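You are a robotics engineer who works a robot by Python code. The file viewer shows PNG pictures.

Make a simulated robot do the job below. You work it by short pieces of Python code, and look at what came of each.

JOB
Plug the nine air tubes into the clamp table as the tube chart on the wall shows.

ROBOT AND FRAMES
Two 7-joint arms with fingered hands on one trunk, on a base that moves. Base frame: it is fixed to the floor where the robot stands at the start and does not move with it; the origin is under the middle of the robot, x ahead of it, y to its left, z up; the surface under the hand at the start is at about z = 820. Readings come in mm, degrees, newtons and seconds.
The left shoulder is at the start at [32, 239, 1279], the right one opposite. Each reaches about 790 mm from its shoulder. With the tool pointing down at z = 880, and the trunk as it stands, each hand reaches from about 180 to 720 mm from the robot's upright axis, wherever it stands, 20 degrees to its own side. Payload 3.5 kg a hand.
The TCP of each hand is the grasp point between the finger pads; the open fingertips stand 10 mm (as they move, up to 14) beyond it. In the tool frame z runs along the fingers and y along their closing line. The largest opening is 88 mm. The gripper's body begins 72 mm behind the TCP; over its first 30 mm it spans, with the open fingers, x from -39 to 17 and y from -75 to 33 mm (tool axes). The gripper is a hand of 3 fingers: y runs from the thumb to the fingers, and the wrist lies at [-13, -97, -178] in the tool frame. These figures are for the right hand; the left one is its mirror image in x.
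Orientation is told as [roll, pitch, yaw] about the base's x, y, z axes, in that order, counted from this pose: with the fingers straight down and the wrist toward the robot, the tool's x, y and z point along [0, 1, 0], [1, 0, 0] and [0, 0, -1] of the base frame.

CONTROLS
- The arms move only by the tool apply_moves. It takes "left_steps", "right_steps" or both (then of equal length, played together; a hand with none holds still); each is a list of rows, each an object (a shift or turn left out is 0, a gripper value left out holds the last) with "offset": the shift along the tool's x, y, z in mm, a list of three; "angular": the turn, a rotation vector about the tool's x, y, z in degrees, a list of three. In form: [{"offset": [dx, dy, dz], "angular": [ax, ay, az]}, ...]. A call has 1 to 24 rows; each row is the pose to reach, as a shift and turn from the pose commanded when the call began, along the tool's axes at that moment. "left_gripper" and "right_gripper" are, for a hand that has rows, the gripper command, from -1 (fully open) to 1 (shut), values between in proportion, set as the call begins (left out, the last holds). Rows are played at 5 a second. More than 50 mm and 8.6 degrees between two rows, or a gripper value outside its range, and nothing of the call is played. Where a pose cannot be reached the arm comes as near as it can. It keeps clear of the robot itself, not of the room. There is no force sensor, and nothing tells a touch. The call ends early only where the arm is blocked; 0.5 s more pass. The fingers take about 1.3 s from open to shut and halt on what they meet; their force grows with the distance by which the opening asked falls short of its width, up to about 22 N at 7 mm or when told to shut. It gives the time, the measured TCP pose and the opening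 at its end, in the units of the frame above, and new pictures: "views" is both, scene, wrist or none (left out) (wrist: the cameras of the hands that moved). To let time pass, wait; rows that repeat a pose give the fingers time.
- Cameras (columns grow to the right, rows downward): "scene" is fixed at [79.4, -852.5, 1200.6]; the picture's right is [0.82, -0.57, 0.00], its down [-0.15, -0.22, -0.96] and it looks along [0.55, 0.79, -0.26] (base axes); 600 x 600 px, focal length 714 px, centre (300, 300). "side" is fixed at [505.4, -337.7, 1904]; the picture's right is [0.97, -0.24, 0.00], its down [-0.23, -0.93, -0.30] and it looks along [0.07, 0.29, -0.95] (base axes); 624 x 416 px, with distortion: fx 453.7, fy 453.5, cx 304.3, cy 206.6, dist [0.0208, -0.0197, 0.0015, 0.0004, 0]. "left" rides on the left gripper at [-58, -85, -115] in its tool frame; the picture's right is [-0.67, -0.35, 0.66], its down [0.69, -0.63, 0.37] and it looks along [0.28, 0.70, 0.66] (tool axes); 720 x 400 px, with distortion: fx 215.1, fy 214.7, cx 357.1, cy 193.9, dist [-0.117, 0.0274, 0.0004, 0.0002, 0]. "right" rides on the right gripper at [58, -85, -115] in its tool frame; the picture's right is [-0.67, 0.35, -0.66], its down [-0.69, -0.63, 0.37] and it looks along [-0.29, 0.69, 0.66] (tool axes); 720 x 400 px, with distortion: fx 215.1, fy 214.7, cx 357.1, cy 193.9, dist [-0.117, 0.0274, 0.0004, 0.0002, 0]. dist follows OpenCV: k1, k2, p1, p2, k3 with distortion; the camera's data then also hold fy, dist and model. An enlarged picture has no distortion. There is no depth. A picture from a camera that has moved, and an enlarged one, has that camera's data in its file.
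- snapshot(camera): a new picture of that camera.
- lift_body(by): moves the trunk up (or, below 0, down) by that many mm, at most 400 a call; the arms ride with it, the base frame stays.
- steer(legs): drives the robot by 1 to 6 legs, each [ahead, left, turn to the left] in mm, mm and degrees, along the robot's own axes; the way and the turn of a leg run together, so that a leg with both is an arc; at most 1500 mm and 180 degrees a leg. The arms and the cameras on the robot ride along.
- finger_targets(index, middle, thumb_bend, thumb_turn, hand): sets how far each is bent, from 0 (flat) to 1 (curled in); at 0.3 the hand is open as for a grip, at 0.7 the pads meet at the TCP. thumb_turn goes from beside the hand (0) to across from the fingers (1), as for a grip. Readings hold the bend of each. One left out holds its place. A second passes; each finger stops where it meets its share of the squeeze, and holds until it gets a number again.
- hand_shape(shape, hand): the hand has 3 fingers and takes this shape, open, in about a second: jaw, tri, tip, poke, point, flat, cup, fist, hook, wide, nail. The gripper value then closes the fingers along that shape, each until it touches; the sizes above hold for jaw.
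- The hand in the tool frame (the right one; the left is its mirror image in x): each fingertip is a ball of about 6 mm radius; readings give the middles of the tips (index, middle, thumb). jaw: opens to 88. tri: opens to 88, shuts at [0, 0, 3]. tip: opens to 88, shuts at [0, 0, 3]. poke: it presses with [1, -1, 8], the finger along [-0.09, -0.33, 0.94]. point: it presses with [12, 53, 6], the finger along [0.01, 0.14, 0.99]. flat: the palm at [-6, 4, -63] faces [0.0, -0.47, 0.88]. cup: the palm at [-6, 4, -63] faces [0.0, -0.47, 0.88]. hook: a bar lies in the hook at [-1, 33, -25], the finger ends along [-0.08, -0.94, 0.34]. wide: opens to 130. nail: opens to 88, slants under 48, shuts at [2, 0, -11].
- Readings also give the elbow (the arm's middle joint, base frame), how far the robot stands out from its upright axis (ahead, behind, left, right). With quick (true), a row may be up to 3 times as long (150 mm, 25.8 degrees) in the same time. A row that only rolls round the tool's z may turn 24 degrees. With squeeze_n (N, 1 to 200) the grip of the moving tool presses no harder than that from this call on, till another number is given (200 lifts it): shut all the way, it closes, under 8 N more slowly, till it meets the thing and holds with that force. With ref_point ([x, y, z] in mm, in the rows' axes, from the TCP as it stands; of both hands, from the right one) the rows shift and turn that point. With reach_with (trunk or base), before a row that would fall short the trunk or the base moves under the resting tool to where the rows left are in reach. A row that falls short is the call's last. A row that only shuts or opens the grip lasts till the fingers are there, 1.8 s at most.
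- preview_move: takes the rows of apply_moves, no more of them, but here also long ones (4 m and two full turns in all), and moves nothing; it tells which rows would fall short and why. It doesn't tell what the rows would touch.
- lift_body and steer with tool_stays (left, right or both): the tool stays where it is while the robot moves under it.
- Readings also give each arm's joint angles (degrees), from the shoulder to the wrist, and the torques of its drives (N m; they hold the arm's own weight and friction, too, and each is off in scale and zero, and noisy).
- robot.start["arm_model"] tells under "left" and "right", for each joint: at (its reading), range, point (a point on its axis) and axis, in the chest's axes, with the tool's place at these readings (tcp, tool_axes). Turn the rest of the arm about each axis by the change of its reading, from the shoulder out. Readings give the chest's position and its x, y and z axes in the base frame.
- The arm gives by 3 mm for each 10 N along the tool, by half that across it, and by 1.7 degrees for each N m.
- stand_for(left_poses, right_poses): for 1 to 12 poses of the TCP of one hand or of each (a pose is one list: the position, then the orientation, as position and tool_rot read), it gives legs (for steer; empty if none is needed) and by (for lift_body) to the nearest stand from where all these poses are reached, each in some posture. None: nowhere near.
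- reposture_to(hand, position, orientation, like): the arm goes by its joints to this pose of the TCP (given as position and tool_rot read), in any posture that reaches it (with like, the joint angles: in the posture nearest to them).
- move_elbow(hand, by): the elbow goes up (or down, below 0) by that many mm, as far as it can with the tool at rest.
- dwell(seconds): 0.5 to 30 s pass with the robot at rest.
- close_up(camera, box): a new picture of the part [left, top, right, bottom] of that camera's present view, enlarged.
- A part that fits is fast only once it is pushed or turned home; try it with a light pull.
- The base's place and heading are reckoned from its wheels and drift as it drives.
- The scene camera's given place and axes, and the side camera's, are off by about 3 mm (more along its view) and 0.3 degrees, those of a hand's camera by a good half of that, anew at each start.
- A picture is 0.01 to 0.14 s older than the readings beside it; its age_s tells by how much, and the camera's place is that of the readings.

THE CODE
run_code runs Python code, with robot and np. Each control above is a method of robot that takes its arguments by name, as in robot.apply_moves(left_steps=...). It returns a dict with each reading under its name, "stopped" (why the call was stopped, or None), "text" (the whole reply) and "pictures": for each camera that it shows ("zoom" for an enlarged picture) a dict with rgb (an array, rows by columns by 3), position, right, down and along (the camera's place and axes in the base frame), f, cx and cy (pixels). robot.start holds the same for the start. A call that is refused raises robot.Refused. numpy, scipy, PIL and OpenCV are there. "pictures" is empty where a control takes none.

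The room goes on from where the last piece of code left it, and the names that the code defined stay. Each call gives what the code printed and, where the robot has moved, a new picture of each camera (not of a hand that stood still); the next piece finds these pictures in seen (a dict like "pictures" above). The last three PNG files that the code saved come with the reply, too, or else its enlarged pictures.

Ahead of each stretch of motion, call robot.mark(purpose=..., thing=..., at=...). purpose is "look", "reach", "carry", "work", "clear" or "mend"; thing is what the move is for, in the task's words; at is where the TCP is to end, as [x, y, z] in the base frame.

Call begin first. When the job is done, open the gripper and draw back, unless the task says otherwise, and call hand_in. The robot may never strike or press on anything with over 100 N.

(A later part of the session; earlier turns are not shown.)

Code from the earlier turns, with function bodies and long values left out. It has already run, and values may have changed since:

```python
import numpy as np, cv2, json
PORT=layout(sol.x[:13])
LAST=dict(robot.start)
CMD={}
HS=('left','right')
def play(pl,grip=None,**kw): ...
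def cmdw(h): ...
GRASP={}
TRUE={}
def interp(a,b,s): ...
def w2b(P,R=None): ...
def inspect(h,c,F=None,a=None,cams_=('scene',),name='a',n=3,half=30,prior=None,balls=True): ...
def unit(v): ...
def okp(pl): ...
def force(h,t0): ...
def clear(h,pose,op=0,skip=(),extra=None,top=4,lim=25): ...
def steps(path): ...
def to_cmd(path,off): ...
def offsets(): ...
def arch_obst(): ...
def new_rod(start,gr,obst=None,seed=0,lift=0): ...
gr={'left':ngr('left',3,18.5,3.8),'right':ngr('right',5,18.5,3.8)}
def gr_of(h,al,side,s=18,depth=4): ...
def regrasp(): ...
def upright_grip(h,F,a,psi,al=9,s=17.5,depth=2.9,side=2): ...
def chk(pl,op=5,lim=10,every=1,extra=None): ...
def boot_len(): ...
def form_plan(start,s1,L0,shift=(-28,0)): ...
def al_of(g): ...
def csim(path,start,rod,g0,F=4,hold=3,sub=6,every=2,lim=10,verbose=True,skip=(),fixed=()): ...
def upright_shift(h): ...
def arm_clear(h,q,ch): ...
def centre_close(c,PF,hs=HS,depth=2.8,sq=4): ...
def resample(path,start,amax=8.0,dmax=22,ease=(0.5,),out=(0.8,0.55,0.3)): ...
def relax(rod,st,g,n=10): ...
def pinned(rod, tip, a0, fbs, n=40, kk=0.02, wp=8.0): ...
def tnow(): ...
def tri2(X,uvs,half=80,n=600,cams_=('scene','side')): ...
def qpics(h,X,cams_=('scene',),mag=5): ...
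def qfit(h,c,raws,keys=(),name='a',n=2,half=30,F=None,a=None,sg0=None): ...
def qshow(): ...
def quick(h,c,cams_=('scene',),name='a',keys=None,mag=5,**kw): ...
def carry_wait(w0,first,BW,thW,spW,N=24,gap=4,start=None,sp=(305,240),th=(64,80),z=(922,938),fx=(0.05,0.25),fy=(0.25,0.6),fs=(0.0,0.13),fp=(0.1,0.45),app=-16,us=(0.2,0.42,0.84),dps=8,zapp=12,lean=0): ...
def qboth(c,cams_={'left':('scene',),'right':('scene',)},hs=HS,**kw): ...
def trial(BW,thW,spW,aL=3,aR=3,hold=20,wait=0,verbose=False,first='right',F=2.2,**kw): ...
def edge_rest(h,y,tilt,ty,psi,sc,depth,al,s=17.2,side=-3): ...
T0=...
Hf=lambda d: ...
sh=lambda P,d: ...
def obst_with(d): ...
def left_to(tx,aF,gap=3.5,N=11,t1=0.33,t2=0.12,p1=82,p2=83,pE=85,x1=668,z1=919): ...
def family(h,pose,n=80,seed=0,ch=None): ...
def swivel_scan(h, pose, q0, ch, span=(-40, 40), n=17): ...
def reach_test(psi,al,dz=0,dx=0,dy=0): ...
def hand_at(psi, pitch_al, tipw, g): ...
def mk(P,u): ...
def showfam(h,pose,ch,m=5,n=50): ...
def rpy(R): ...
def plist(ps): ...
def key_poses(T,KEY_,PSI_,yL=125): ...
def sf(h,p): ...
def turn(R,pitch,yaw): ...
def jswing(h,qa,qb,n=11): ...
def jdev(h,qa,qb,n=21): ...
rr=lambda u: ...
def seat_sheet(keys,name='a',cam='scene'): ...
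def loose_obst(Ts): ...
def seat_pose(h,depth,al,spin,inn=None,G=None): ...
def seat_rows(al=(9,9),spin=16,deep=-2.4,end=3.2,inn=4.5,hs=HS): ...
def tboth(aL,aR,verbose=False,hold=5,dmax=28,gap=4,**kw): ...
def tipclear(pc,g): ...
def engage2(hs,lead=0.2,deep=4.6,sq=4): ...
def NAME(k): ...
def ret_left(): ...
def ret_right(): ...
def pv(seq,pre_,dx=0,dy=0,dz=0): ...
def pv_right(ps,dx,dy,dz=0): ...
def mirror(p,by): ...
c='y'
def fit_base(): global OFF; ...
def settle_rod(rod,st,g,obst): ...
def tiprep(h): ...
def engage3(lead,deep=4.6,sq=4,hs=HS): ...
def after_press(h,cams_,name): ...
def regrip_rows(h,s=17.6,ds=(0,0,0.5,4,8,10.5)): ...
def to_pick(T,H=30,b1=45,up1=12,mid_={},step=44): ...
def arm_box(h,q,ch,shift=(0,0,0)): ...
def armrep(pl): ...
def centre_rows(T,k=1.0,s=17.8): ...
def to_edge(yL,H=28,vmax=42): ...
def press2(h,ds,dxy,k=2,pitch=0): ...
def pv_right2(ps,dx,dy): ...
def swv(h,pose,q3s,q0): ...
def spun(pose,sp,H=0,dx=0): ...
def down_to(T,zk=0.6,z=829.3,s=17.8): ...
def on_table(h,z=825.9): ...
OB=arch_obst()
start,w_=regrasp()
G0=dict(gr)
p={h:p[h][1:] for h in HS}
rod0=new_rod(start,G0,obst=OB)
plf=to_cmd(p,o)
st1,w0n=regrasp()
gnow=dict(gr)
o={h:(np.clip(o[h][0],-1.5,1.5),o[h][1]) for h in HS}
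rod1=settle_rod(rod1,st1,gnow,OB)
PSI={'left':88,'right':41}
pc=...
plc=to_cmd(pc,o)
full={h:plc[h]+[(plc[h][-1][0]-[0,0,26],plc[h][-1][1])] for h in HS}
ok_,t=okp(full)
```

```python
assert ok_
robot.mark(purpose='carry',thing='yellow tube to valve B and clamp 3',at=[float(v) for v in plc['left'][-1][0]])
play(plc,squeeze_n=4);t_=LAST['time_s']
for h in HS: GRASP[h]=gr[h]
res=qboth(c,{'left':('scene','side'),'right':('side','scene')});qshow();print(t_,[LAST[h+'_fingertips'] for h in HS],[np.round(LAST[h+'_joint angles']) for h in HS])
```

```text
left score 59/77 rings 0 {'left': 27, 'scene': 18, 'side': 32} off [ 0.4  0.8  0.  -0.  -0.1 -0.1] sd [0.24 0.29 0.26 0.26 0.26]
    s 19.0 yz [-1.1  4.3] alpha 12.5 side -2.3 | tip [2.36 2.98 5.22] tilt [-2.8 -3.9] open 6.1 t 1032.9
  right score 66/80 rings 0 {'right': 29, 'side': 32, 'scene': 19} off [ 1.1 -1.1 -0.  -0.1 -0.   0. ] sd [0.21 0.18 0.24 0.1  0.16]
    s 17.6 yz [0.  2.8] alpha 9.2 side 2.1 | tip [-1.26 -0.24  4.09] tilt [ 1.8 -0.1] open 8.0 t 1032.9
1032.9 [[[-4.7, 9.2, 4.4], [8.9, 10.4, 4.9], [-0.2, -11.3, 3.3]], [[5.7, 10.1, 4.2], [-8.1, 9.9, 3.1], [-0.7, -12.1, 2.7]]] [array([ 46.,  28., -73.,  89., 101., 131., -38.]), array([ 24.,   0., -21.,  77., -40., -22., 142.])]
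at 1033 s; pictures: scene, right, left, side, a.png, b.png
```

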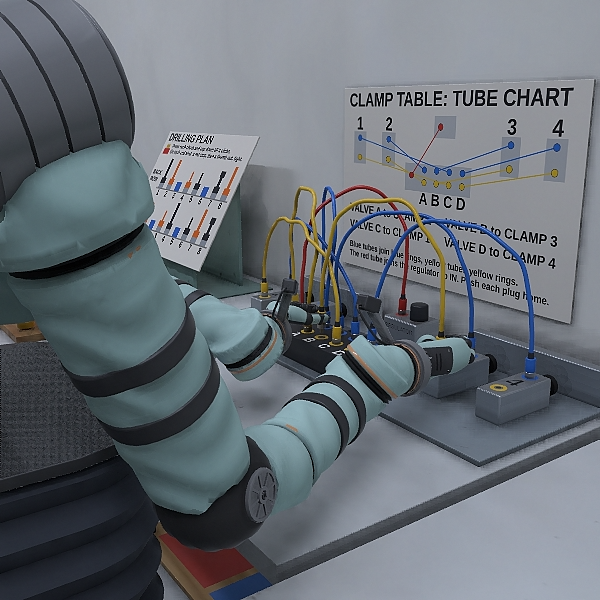

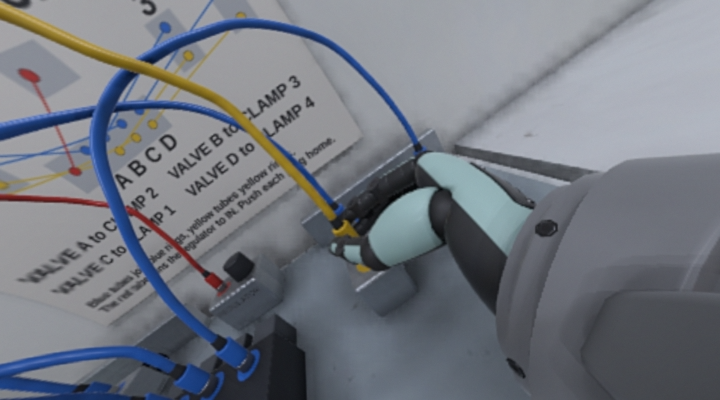

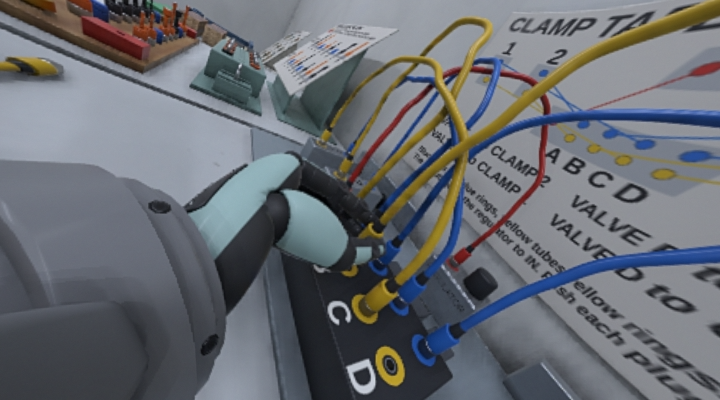

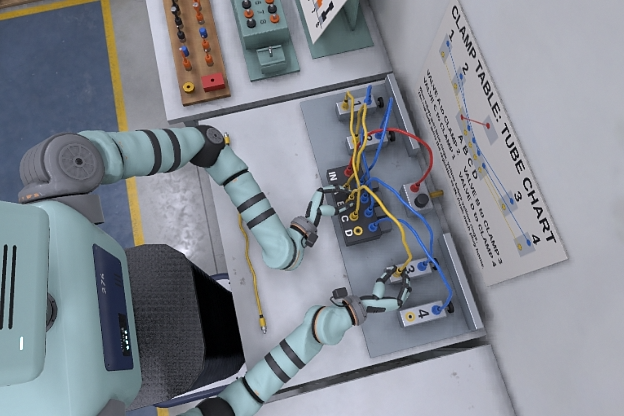

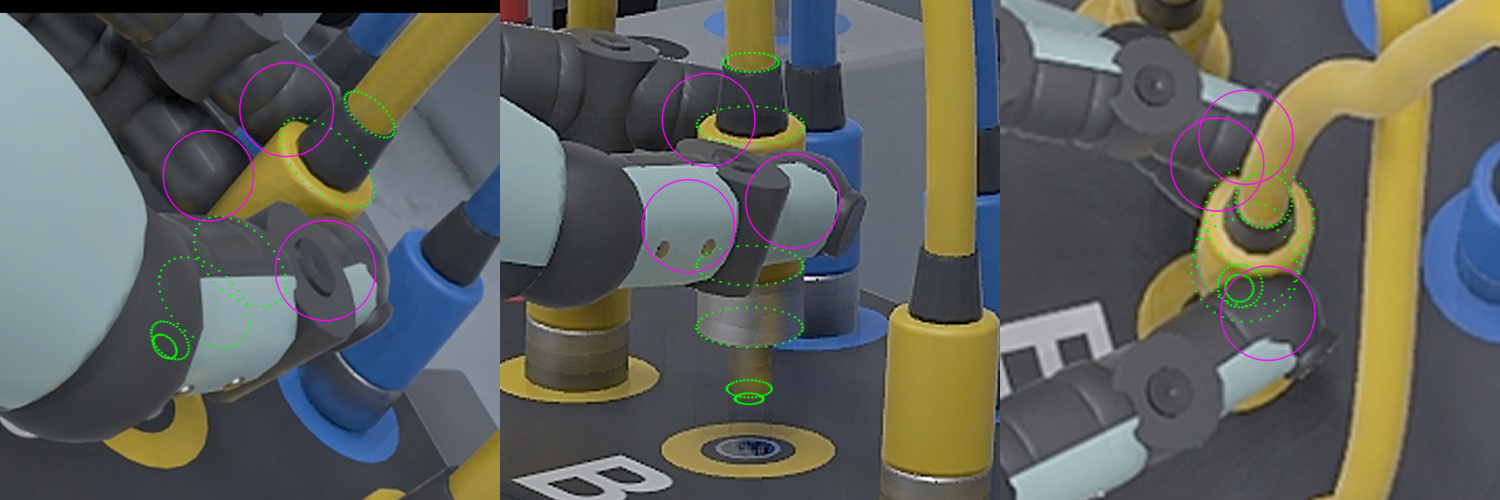

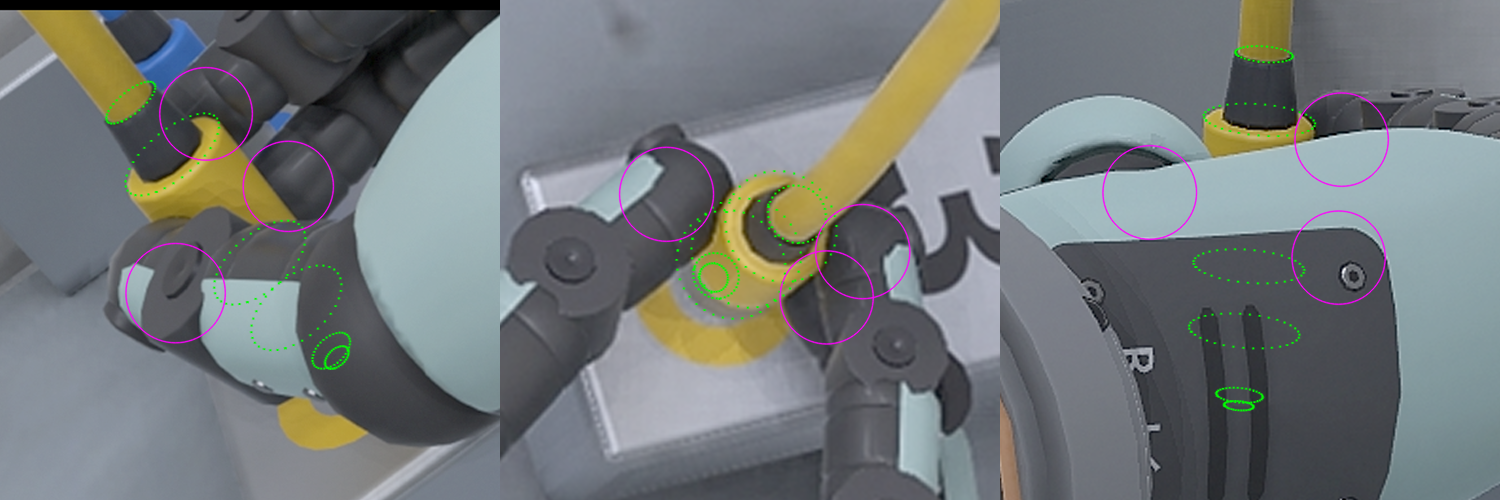

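```python
inspect('left',c,cams_=('scene','side'),name='a',n=3,half=26);tiprep('left')
inspect('right',c,cams_=('scene','side'),name=None,n=3,half=26);tiprep('right')
for h in HS: gr[h]=GRASP[h]
```

```text
pnp left 5 d [-0.45  0.34  0.35 -0.1   0.01  0.12] rms 0.26
  left score 61/76 {'left': 26, 'scene': 18, 'side': 32} off [ 0.08  0.09  0.01 -0.01 -0.11 -0.1 ] sd [0.23 0.25 0.21 0.25 0.25]
    F [690.87 -35.41 882.09] a [-0.05 -0.07  1.  ] | s at TCP 18.9 yz [-1.07  4.39] alpha 12.8 side -2.4
   tip left [2.55 2.84 5.32] tilt [-3.1 -3.9] t 1032.9
  pnp right 2 d [-0.28  0.96  0.24  0.02 -0.02  0.1 ] rms 0.3
  right score 68/79 {'right': 29, 'scene': 18, 'side': 32} off [ 0.26 -0.51  0.04  0.04 -0.05 -0.08] sd [0.21 0.18 0.24 0.1  0.14]
    F [ 745.37 -226.13  881.  ] a [0.02 0.   1.  ] | s at TCP 17.7 yz [0.21 3.03] alpha 9.5 side 1.5
   tip right [-0.94 -0.34  4.17] tilt [1.2 0.1] t 1032.9
at 1033 s; pictures: a.png
```

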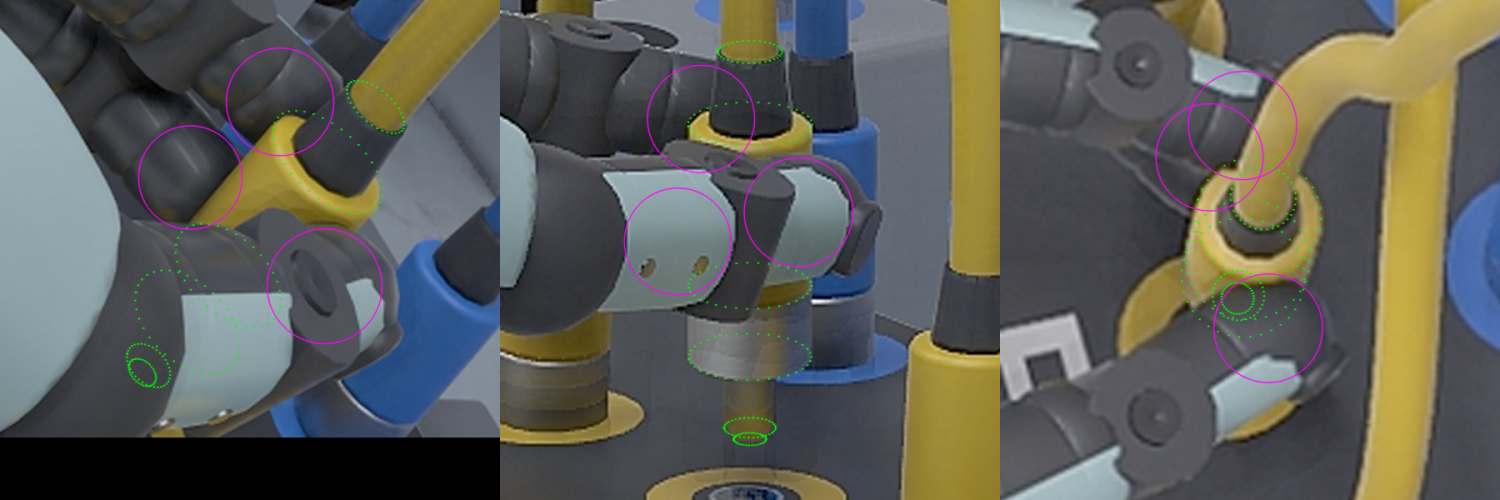

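```python
engage3({'left':0.4,'right':0.0},deep=3.2)
res=qboth(c,{'left':('scene','side'),'right':('side','scene')});qshow();print([LAST[h+'_fingertips'] for h in HS],[force(h,T0[h]) for h in HS])
```

```text
{'left': (np.float64(3.3), np.float64(5.0)), 'right': (np.float64(2.8), np.float64(1.2))}
  left score 54/68 rings 0 {'left': 28, 'scene': 15, 'side': 25} off [ 1.3  0.6 -0.   0.  -0.1 -0.1] sd [0.26 0.28 0.26 0.26 0.3 ]
    s 17.8 yz [-0.9  4.3] alpha 13.6 side -3.1 | tip [-0.4  -0.01 -1.56] tilt [-0.8 -0.9] open 7.4 t 1034.2
  right score 63/81 rings 0 {'right': 29, 'side': 32, 'scene': 20} off [ 1.4 -0.7 -0.  -0.1 -0.  -0. ] sd [0.21 0.18 0.24 0.11 0.15]
    s 17.0 yz [0.2 2.8] alpha 8.5 side 1.7 | tip [ 0.13  0.44 -1.31] tilt [0.9 0.8] open 7.9 t 1034.2
[[[-4.7, 9.2, 4.4], [8.9, 10.4, 4.9], [-0.7, -11.7, 1.6]], [[5.7, 10.1, 4.2], [-8.1, 9.9, 3.1], [-0.7, -12.1, 2.7]]] [array([ 0.6, -2.1, -3. ]), array([ 1.1,  0.4, -3. ])]
at 1034 s; pictures: scene, right, left, side, a.png, b.png
```

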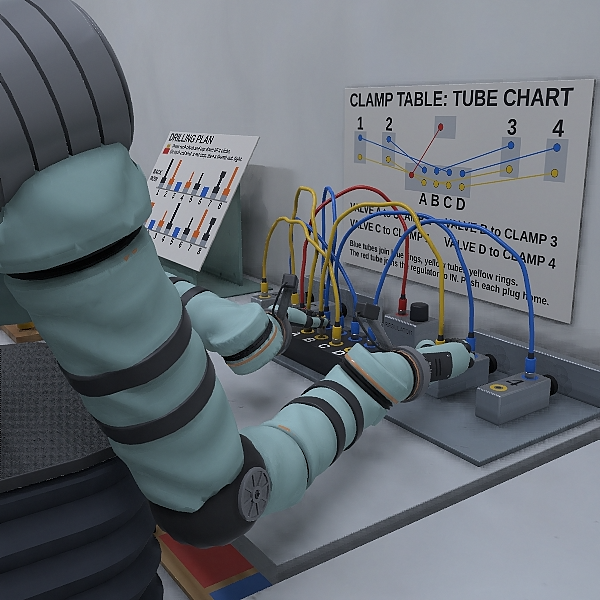

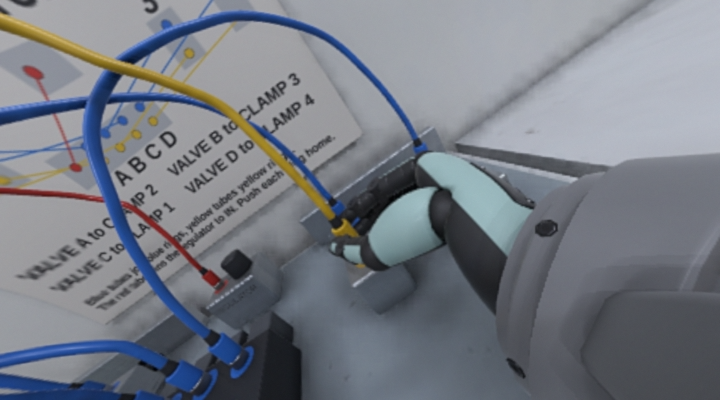

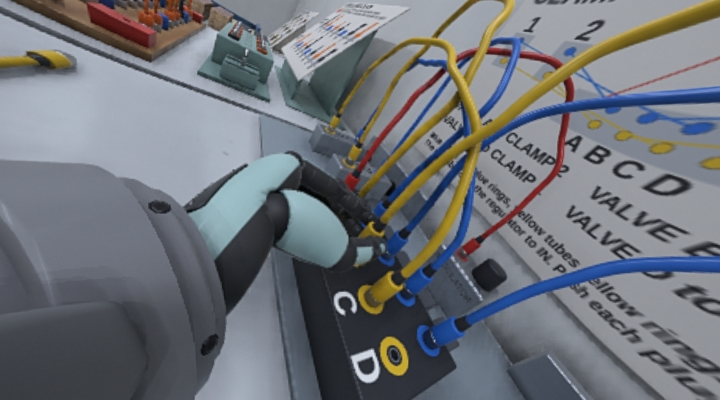

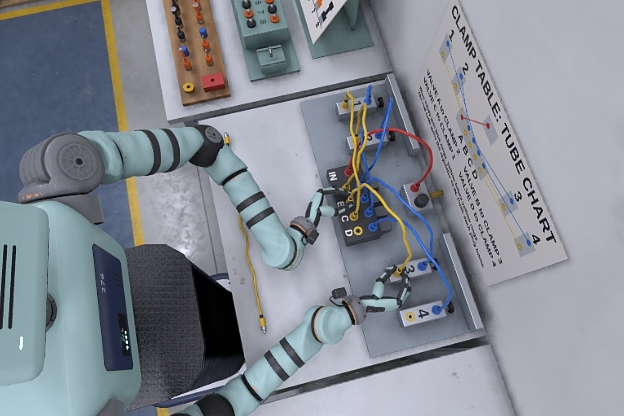

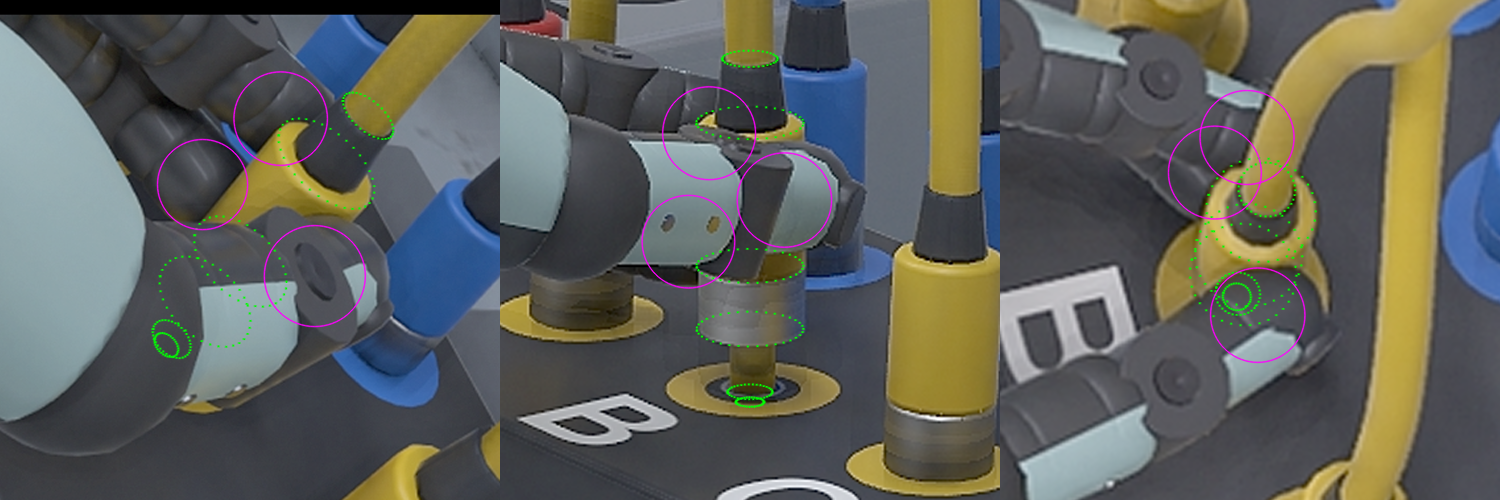

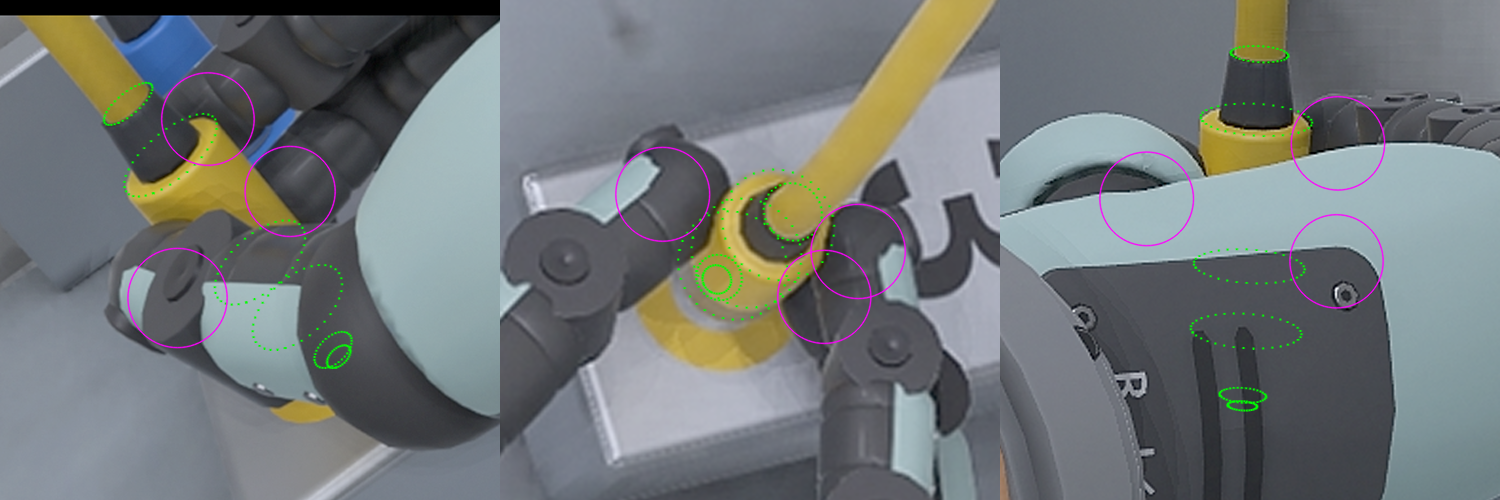

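```python
us={h:upright_shift(h) for h in HS};print(us)
rows={h:press2(h,[0.2,1.0,5.5,10.5,14.5,17.2,18],us[h]) for h in HS};ok_,t=okp(rows);print(t[:200]);assert ok_
robot.mark(purpose='work',thing='push the yellow plugs home in valve B and clamp 3',at=[float(v) for v in rows['left'][-1][0]])
play(rows,grip={h:1 for h in HS},squeeze_n=20)
print([LAST[h+'_fingertips'] for h in HS],[force(h,T0[h]) for h in HS])
after_press('left',('scene','side'),'a');after_press('right',('side','scene'),'b');qshow()
```

```text
{'left': array([0.8 , 0.41]), 'right': array([-0.53, -0.82])}
every row is in reach
[[[-6.3, 12.0, 5.7], [9.0, 10.1, 3.0], [-8.5, -8.0, 1.0]], [[3.1, 10.2, 4.3], [-8.1, 9.9, 3.1], [4.0, -9.7, 2.2]]] [array([ -0.9,  -3.2, -19.4]), array([ -4.9,  -0.4, -15.8])]
  left score 16/30 rings 0 {'left': 11, 'scene': 4, 'side': 15} off [ 0.3 -0.4 -0.   0.   0.   0. ] sd [0.58 0.57 0.38 0.21 0.07]
    s 3.6 yz [4.6 6. ] alpha 20.6 side -17.7 | tip [1.53 8.33 0.6 ] tilt [ -9.5 -15.3] open 5.7 t 1036.1
   F-port [-0.01  5.84  9.43]
  right score 60/74 rings 0 {'right': 27, 'side': 24, 'scene': 23} off [ 1.8 -1.1  0.1 -0.1 -0.1 -0. ] sd [0.27 0.18 0.25 0.12 0.29]
    s 12.7 yz [1.1 2.1] alpha 15.0 side 5.8 | tip [ 0.41  0.61 -8.71] tilt [-1.  -6.9] open 7.4 t 1036.1
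   F-port [ 0.25 -0.51  0.53]
at 1036 s; pictures: scene, right, left, side, a.png, b.png
```

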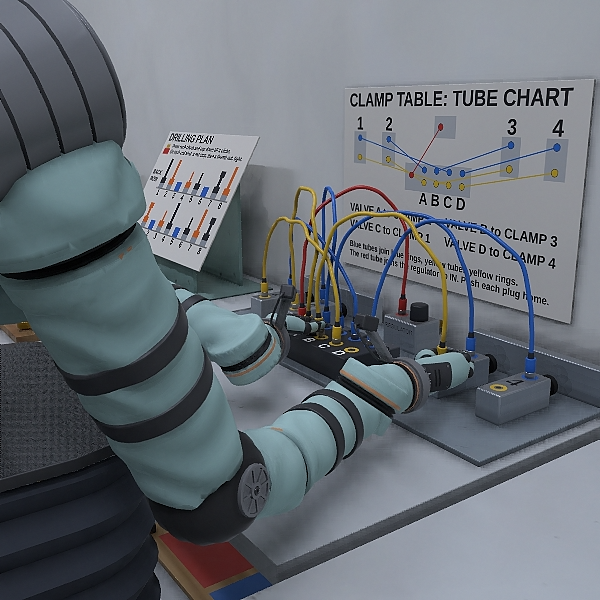

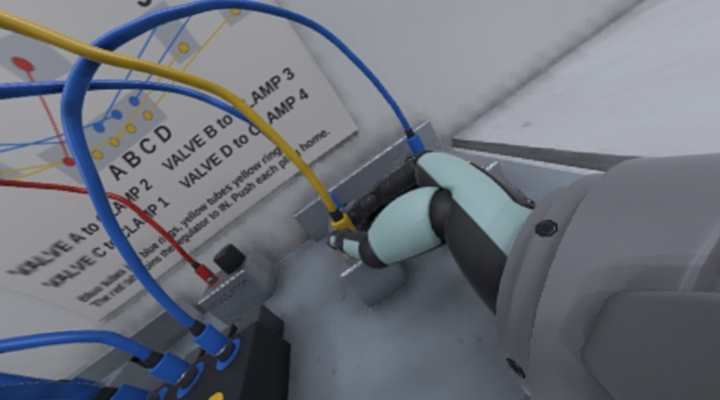

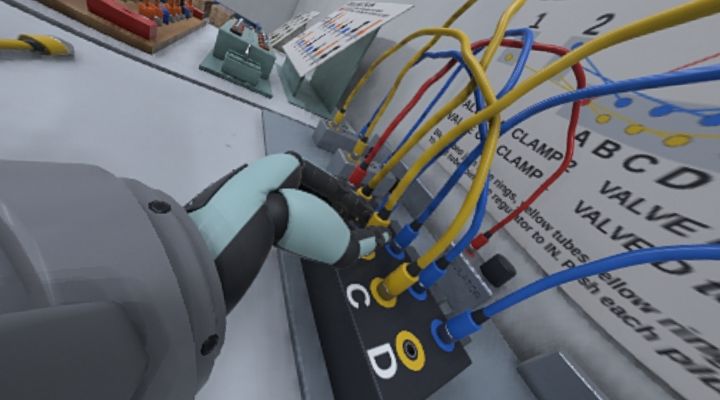

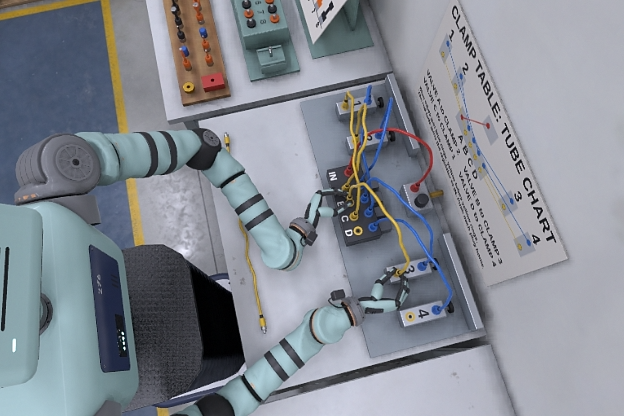

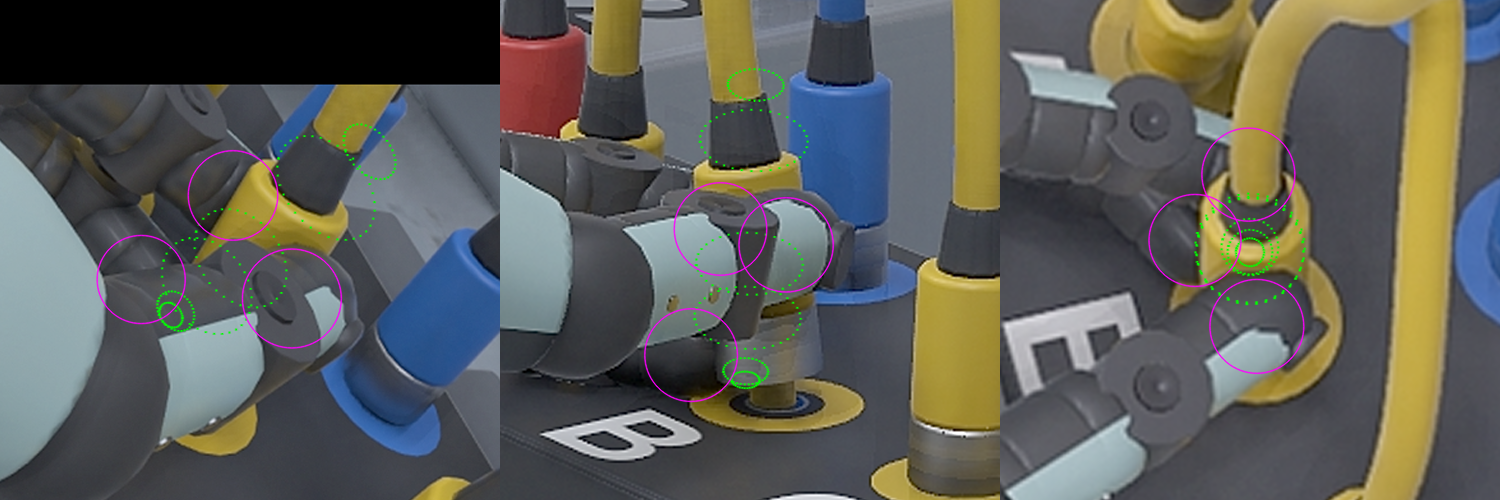

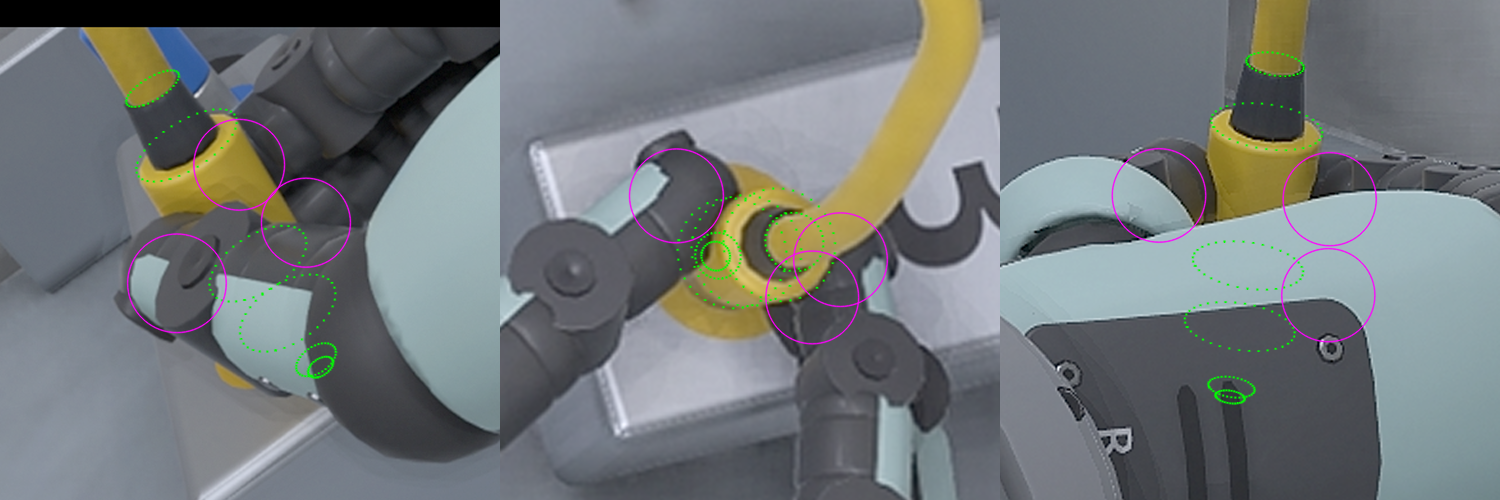

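```python
F,a=inspect('left',c,PORT['By']+[-0.6,0.5,4.6],unit(np.array([-0.12,0.08,1])),cams_=('scene','side'),name='a',n=4,half=26);tiprep('left');print(F-PORT['By'],cmdw('left')[0].round(1),TRUE['left'][0].round(1))
```

```text
pnp left 5 d [-0.25  1.14 -0.09 -0.04  0.01  0.19] rms 0.29
  left score 60/80 {'left': 25, 'scene': 21, 'side': 34} off [ 0.03  0.02  0.02  0.02 -0.05 -0.05] sd [0.21 0.25 0.2  0.25 0.19]
    F [688.88 -36.3  871.43] a [-0.06  0.13  0.99] | s at TCP 9.5 yz [0.94 6.36] alpha 15.7 side 5.2
   tip left [ 0.59  0.14 -5.28] tilt [-3.3  7.2] t 1036.1
[0.06 1.32 3.93] [685.7 -37.  873.7] [682.1 -35.8 882.2]
at 1036 s; pictures: a.png
```

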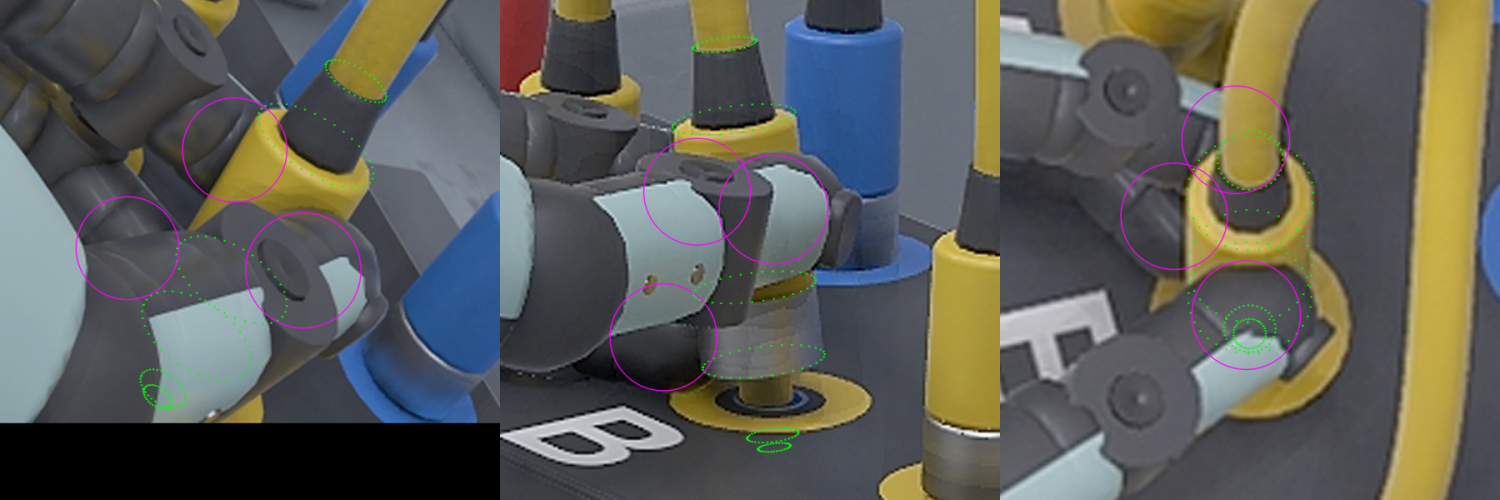

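```python
h='left';P,R=upright_grip(h,PORT['By']+[0,0.6,3.9],np.array([0,0,1.]),PSI[h],al=9,s=18.3,depth=3.0,side=0.5);c0=cmdw(h);p1=(P+[0.3,-0.8,-0.3],R);print(c0[0].round(1),p1[0].round(1),clear(h,(P,R),op=4.5,lim=9))
rows={'left':[w2b(c0[0]+[0,0,6.5],c0[1]),w2b(c0[0]+[0,0,9],c0[1]),w2b(*interp((c0[0]+[0,0,9],c0[1]),p1,0.7)),w2b(*p1)],'right':press2('right',[-6,-10,-13,-15],(0.3,1.8))}
print(steps({h:[CMD[h]]+rows[h] for h in HS}));ok_,t=okp(rows);print(t[:200]);assert ok_
robot.mark(purpose='mend',thing='grip the yellow plug in valve B anew; light pull on the plug in clamp 3',at=[float(v) for v in rows['left'][-1][0]])
play(rows,grip={'left':0.51},squeeze_n=12)
print([LAST[h+'_fingertips'] for h in HS],force('right',T0['right']))
F,a=inspect('left',c,F,a,cams_=('scene','side'),name='a',n=4,half=26);tiprep('left');after_press('right',('side','scene'),'b');qshow()
```

```text
[685.7 -37.  873.7] [686.2 -37.  890.1] [(4.1, 'middle', 'plug Ay'), (4.4, 'thumb', 'plug Cy'), (7.9, 'middle', 'valve')]
{'left': (np.float64(6.5), np.float64(3.4)), 'right': (np.float64(6.1), np.float64(0.0))}
every row is in reach
[[[-4.5, 17.0, 4.3], [8.9, 15.6, 1.9], [-1.7, -16.8, 1.9]], [[5.0, 8.9, 2.9], [-10.7, 8.9, 3.2], [-0.8, -11.3, 1.8]]] [-0.3 -0.1  9.7]
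  pnp left 5 d [ 0.55  0.5  -1.1  -0.08  0.01  0.03] rms 0.29
  left score 67/85 {'left': 36, 'scene': 20, 'side': 29} off [ 0.05 -0.01  0.06  0.04 -0.1  -0.04] sd [0.21 0.23 0.2  0.22 0.22]
    F [689.18 -36.88 871.6 ] a [0.02 0.06 1.  ] | s at TCP 19.1 yz [2.22 3.76] alpha 7.6 side 3.5
   tip left [ 0.14  0.21 -5.18] tilt [1.3 3.2] t 1037.4
  right score 63/73 rings 0 {'right': 27, 'side': 28, 'scene': 18} off [ 0.7 -1.7  0.  -0.1 -0.1  0.1] sd [0.23 0.19 0.24 0.12 0.2 ]
    s 17.5 yz [0.3 2.1] alpha 11.0 side 1.4 | tip [ 0.23  0.65 -8.67] tilt [-0.8 -0.7] open 6.9 t 1037.4
   F-port [0.09 0.53 0.63]
at 1037 s; pictures: scene, right, left, side, a.png, b.png
```

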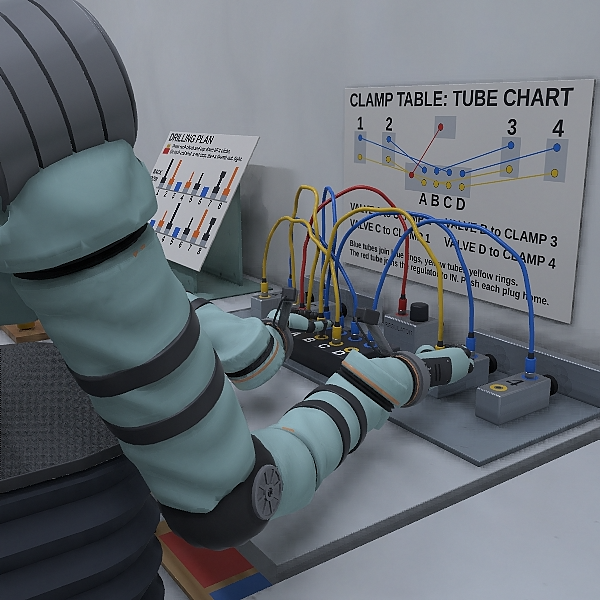

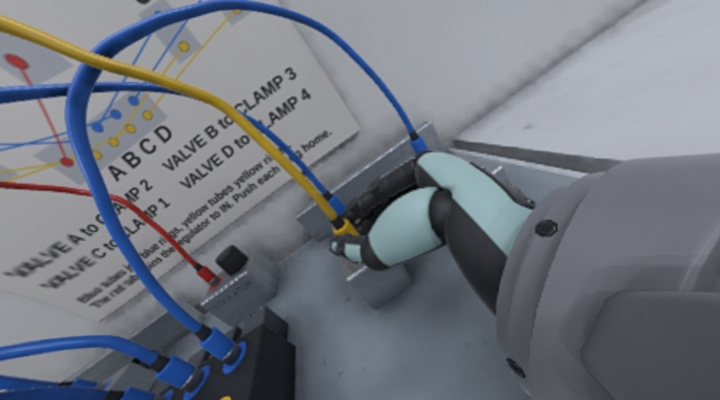

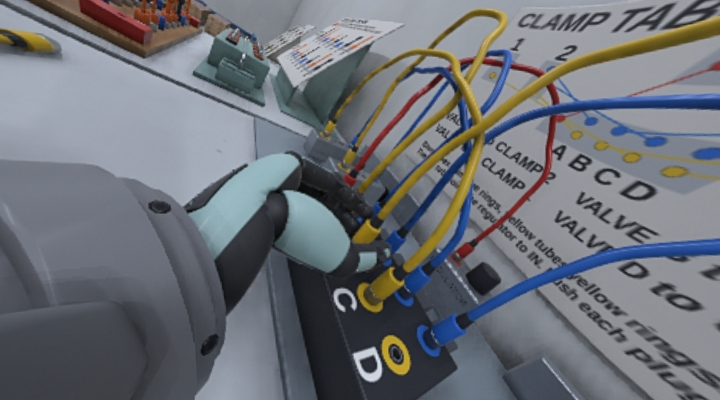

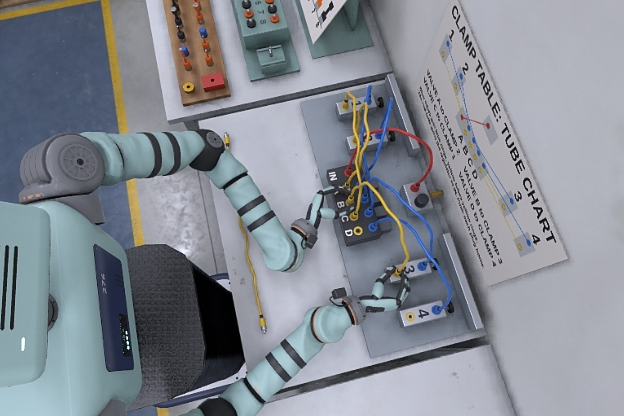

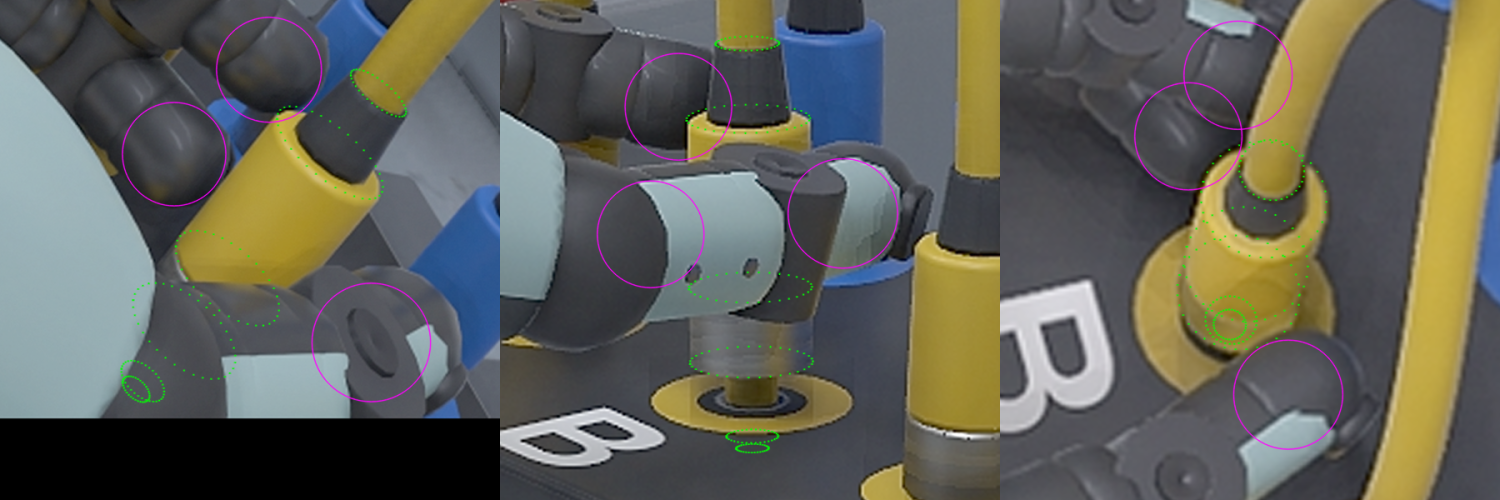

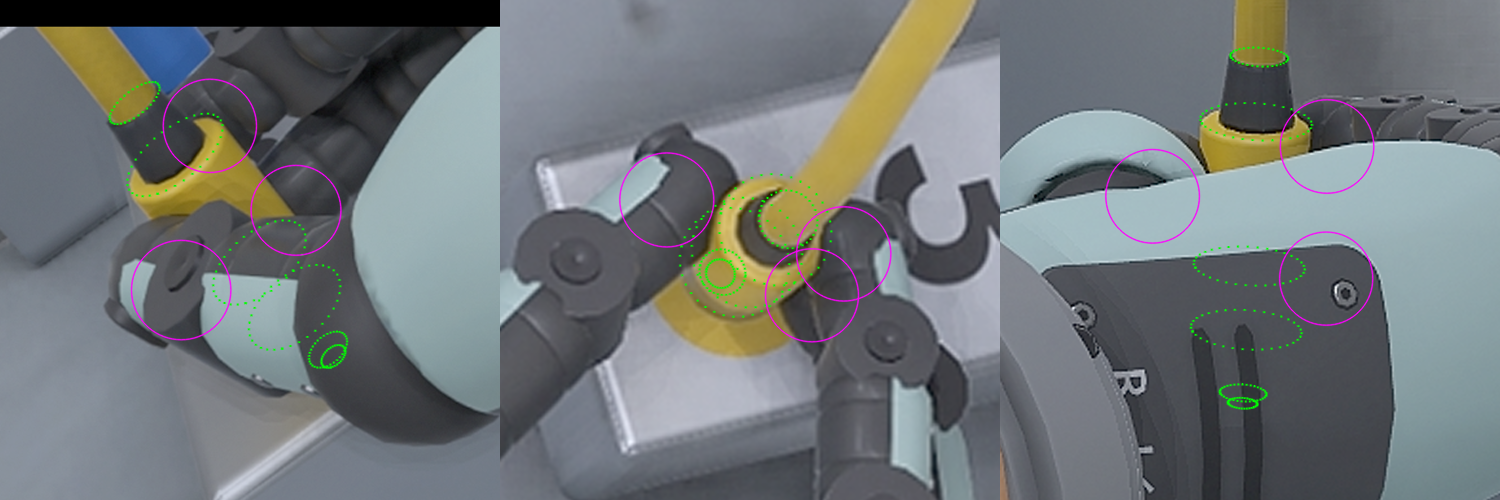

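```python
P,R=TRUE['left'];sh_=R@np.array([0,1.6,0.7]);sh_[2]=-0.9;Pc,Rc=cmdw('left')
rows={'left':[w2b(Pc+sh_,Rc)]*4,'right':press2('right',[4,8.5,9.5,5],(0,0.3))}
T0['left']=np.array(LAST['left_joint torques'])
robot.mark(purpose='work',thing='grip the yellow plug in valve B; push the plug in clamp 3 flush',at=[float(v) for v in rows['left'][-1][0]])
play(rows,grip={'left':1},squeeze_n=9)
print([LAST[h+'_fingertips'] for h in HS],[force(h,T0[h]) for h in HS])
F,a=inspect('left',c,F,a,cams_=('scene','side'),name='a',n=4,half=26);tiprep('left');after_press('right',('side','scene'),'b');qshow()
```

```text
[[[-4.9, 7.5, 4.3], [9.2, 8.8, 3.5], [0.1, -13.3, 1.7]], [[4.6, 9.6, 4.5], [-8.6, 9.9, 3.2], [3.1, -9.7, 3.4]]] [array([-1.4, -3.5, -0.8]), array([-3.3,  1.9,  1.8])]
  pnp left 5 d [-0.3   0.44  0.08 -0.02 -0.01  0.05] rms 0.2
  left score 65/77 {'left': 28, 'scene': 19, 'side': 30} off [ 0.06  0.04  0.    0.03 -0.06 -0.05] sd [0.22 0.22 0.2  0.19 0.19]
    F [689.74 -37.19 871.76] a [ 0.05 -0.01  1.  ] | s at TCP 18.0 yz [-1.86  4.97] alpha 6.0 side -0.1
   tip left [ 0.48  0.51 -5.04] tilt [ 2.7 -0.5] t 1038.7
  right score 59/71 rings 0 {'right': 27, 'side': 26, 'scene': 18} off [ 1.2 -1.6  0.  -0.1 -0.1  0.1] sd [0.22 0.19 0.24 0.12 0.19]
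    s 15.4 yz [1.2 2.3] alpha 7.8 side 3.7 | tip [ 0.08  0.47 -8.65] tilt [2.8 0.1] open 5.4 t 1038.7
   F-port [0.54 0.49 0.64]
at 1039 s; pictures: scene, left, side, a.png, b.png
```

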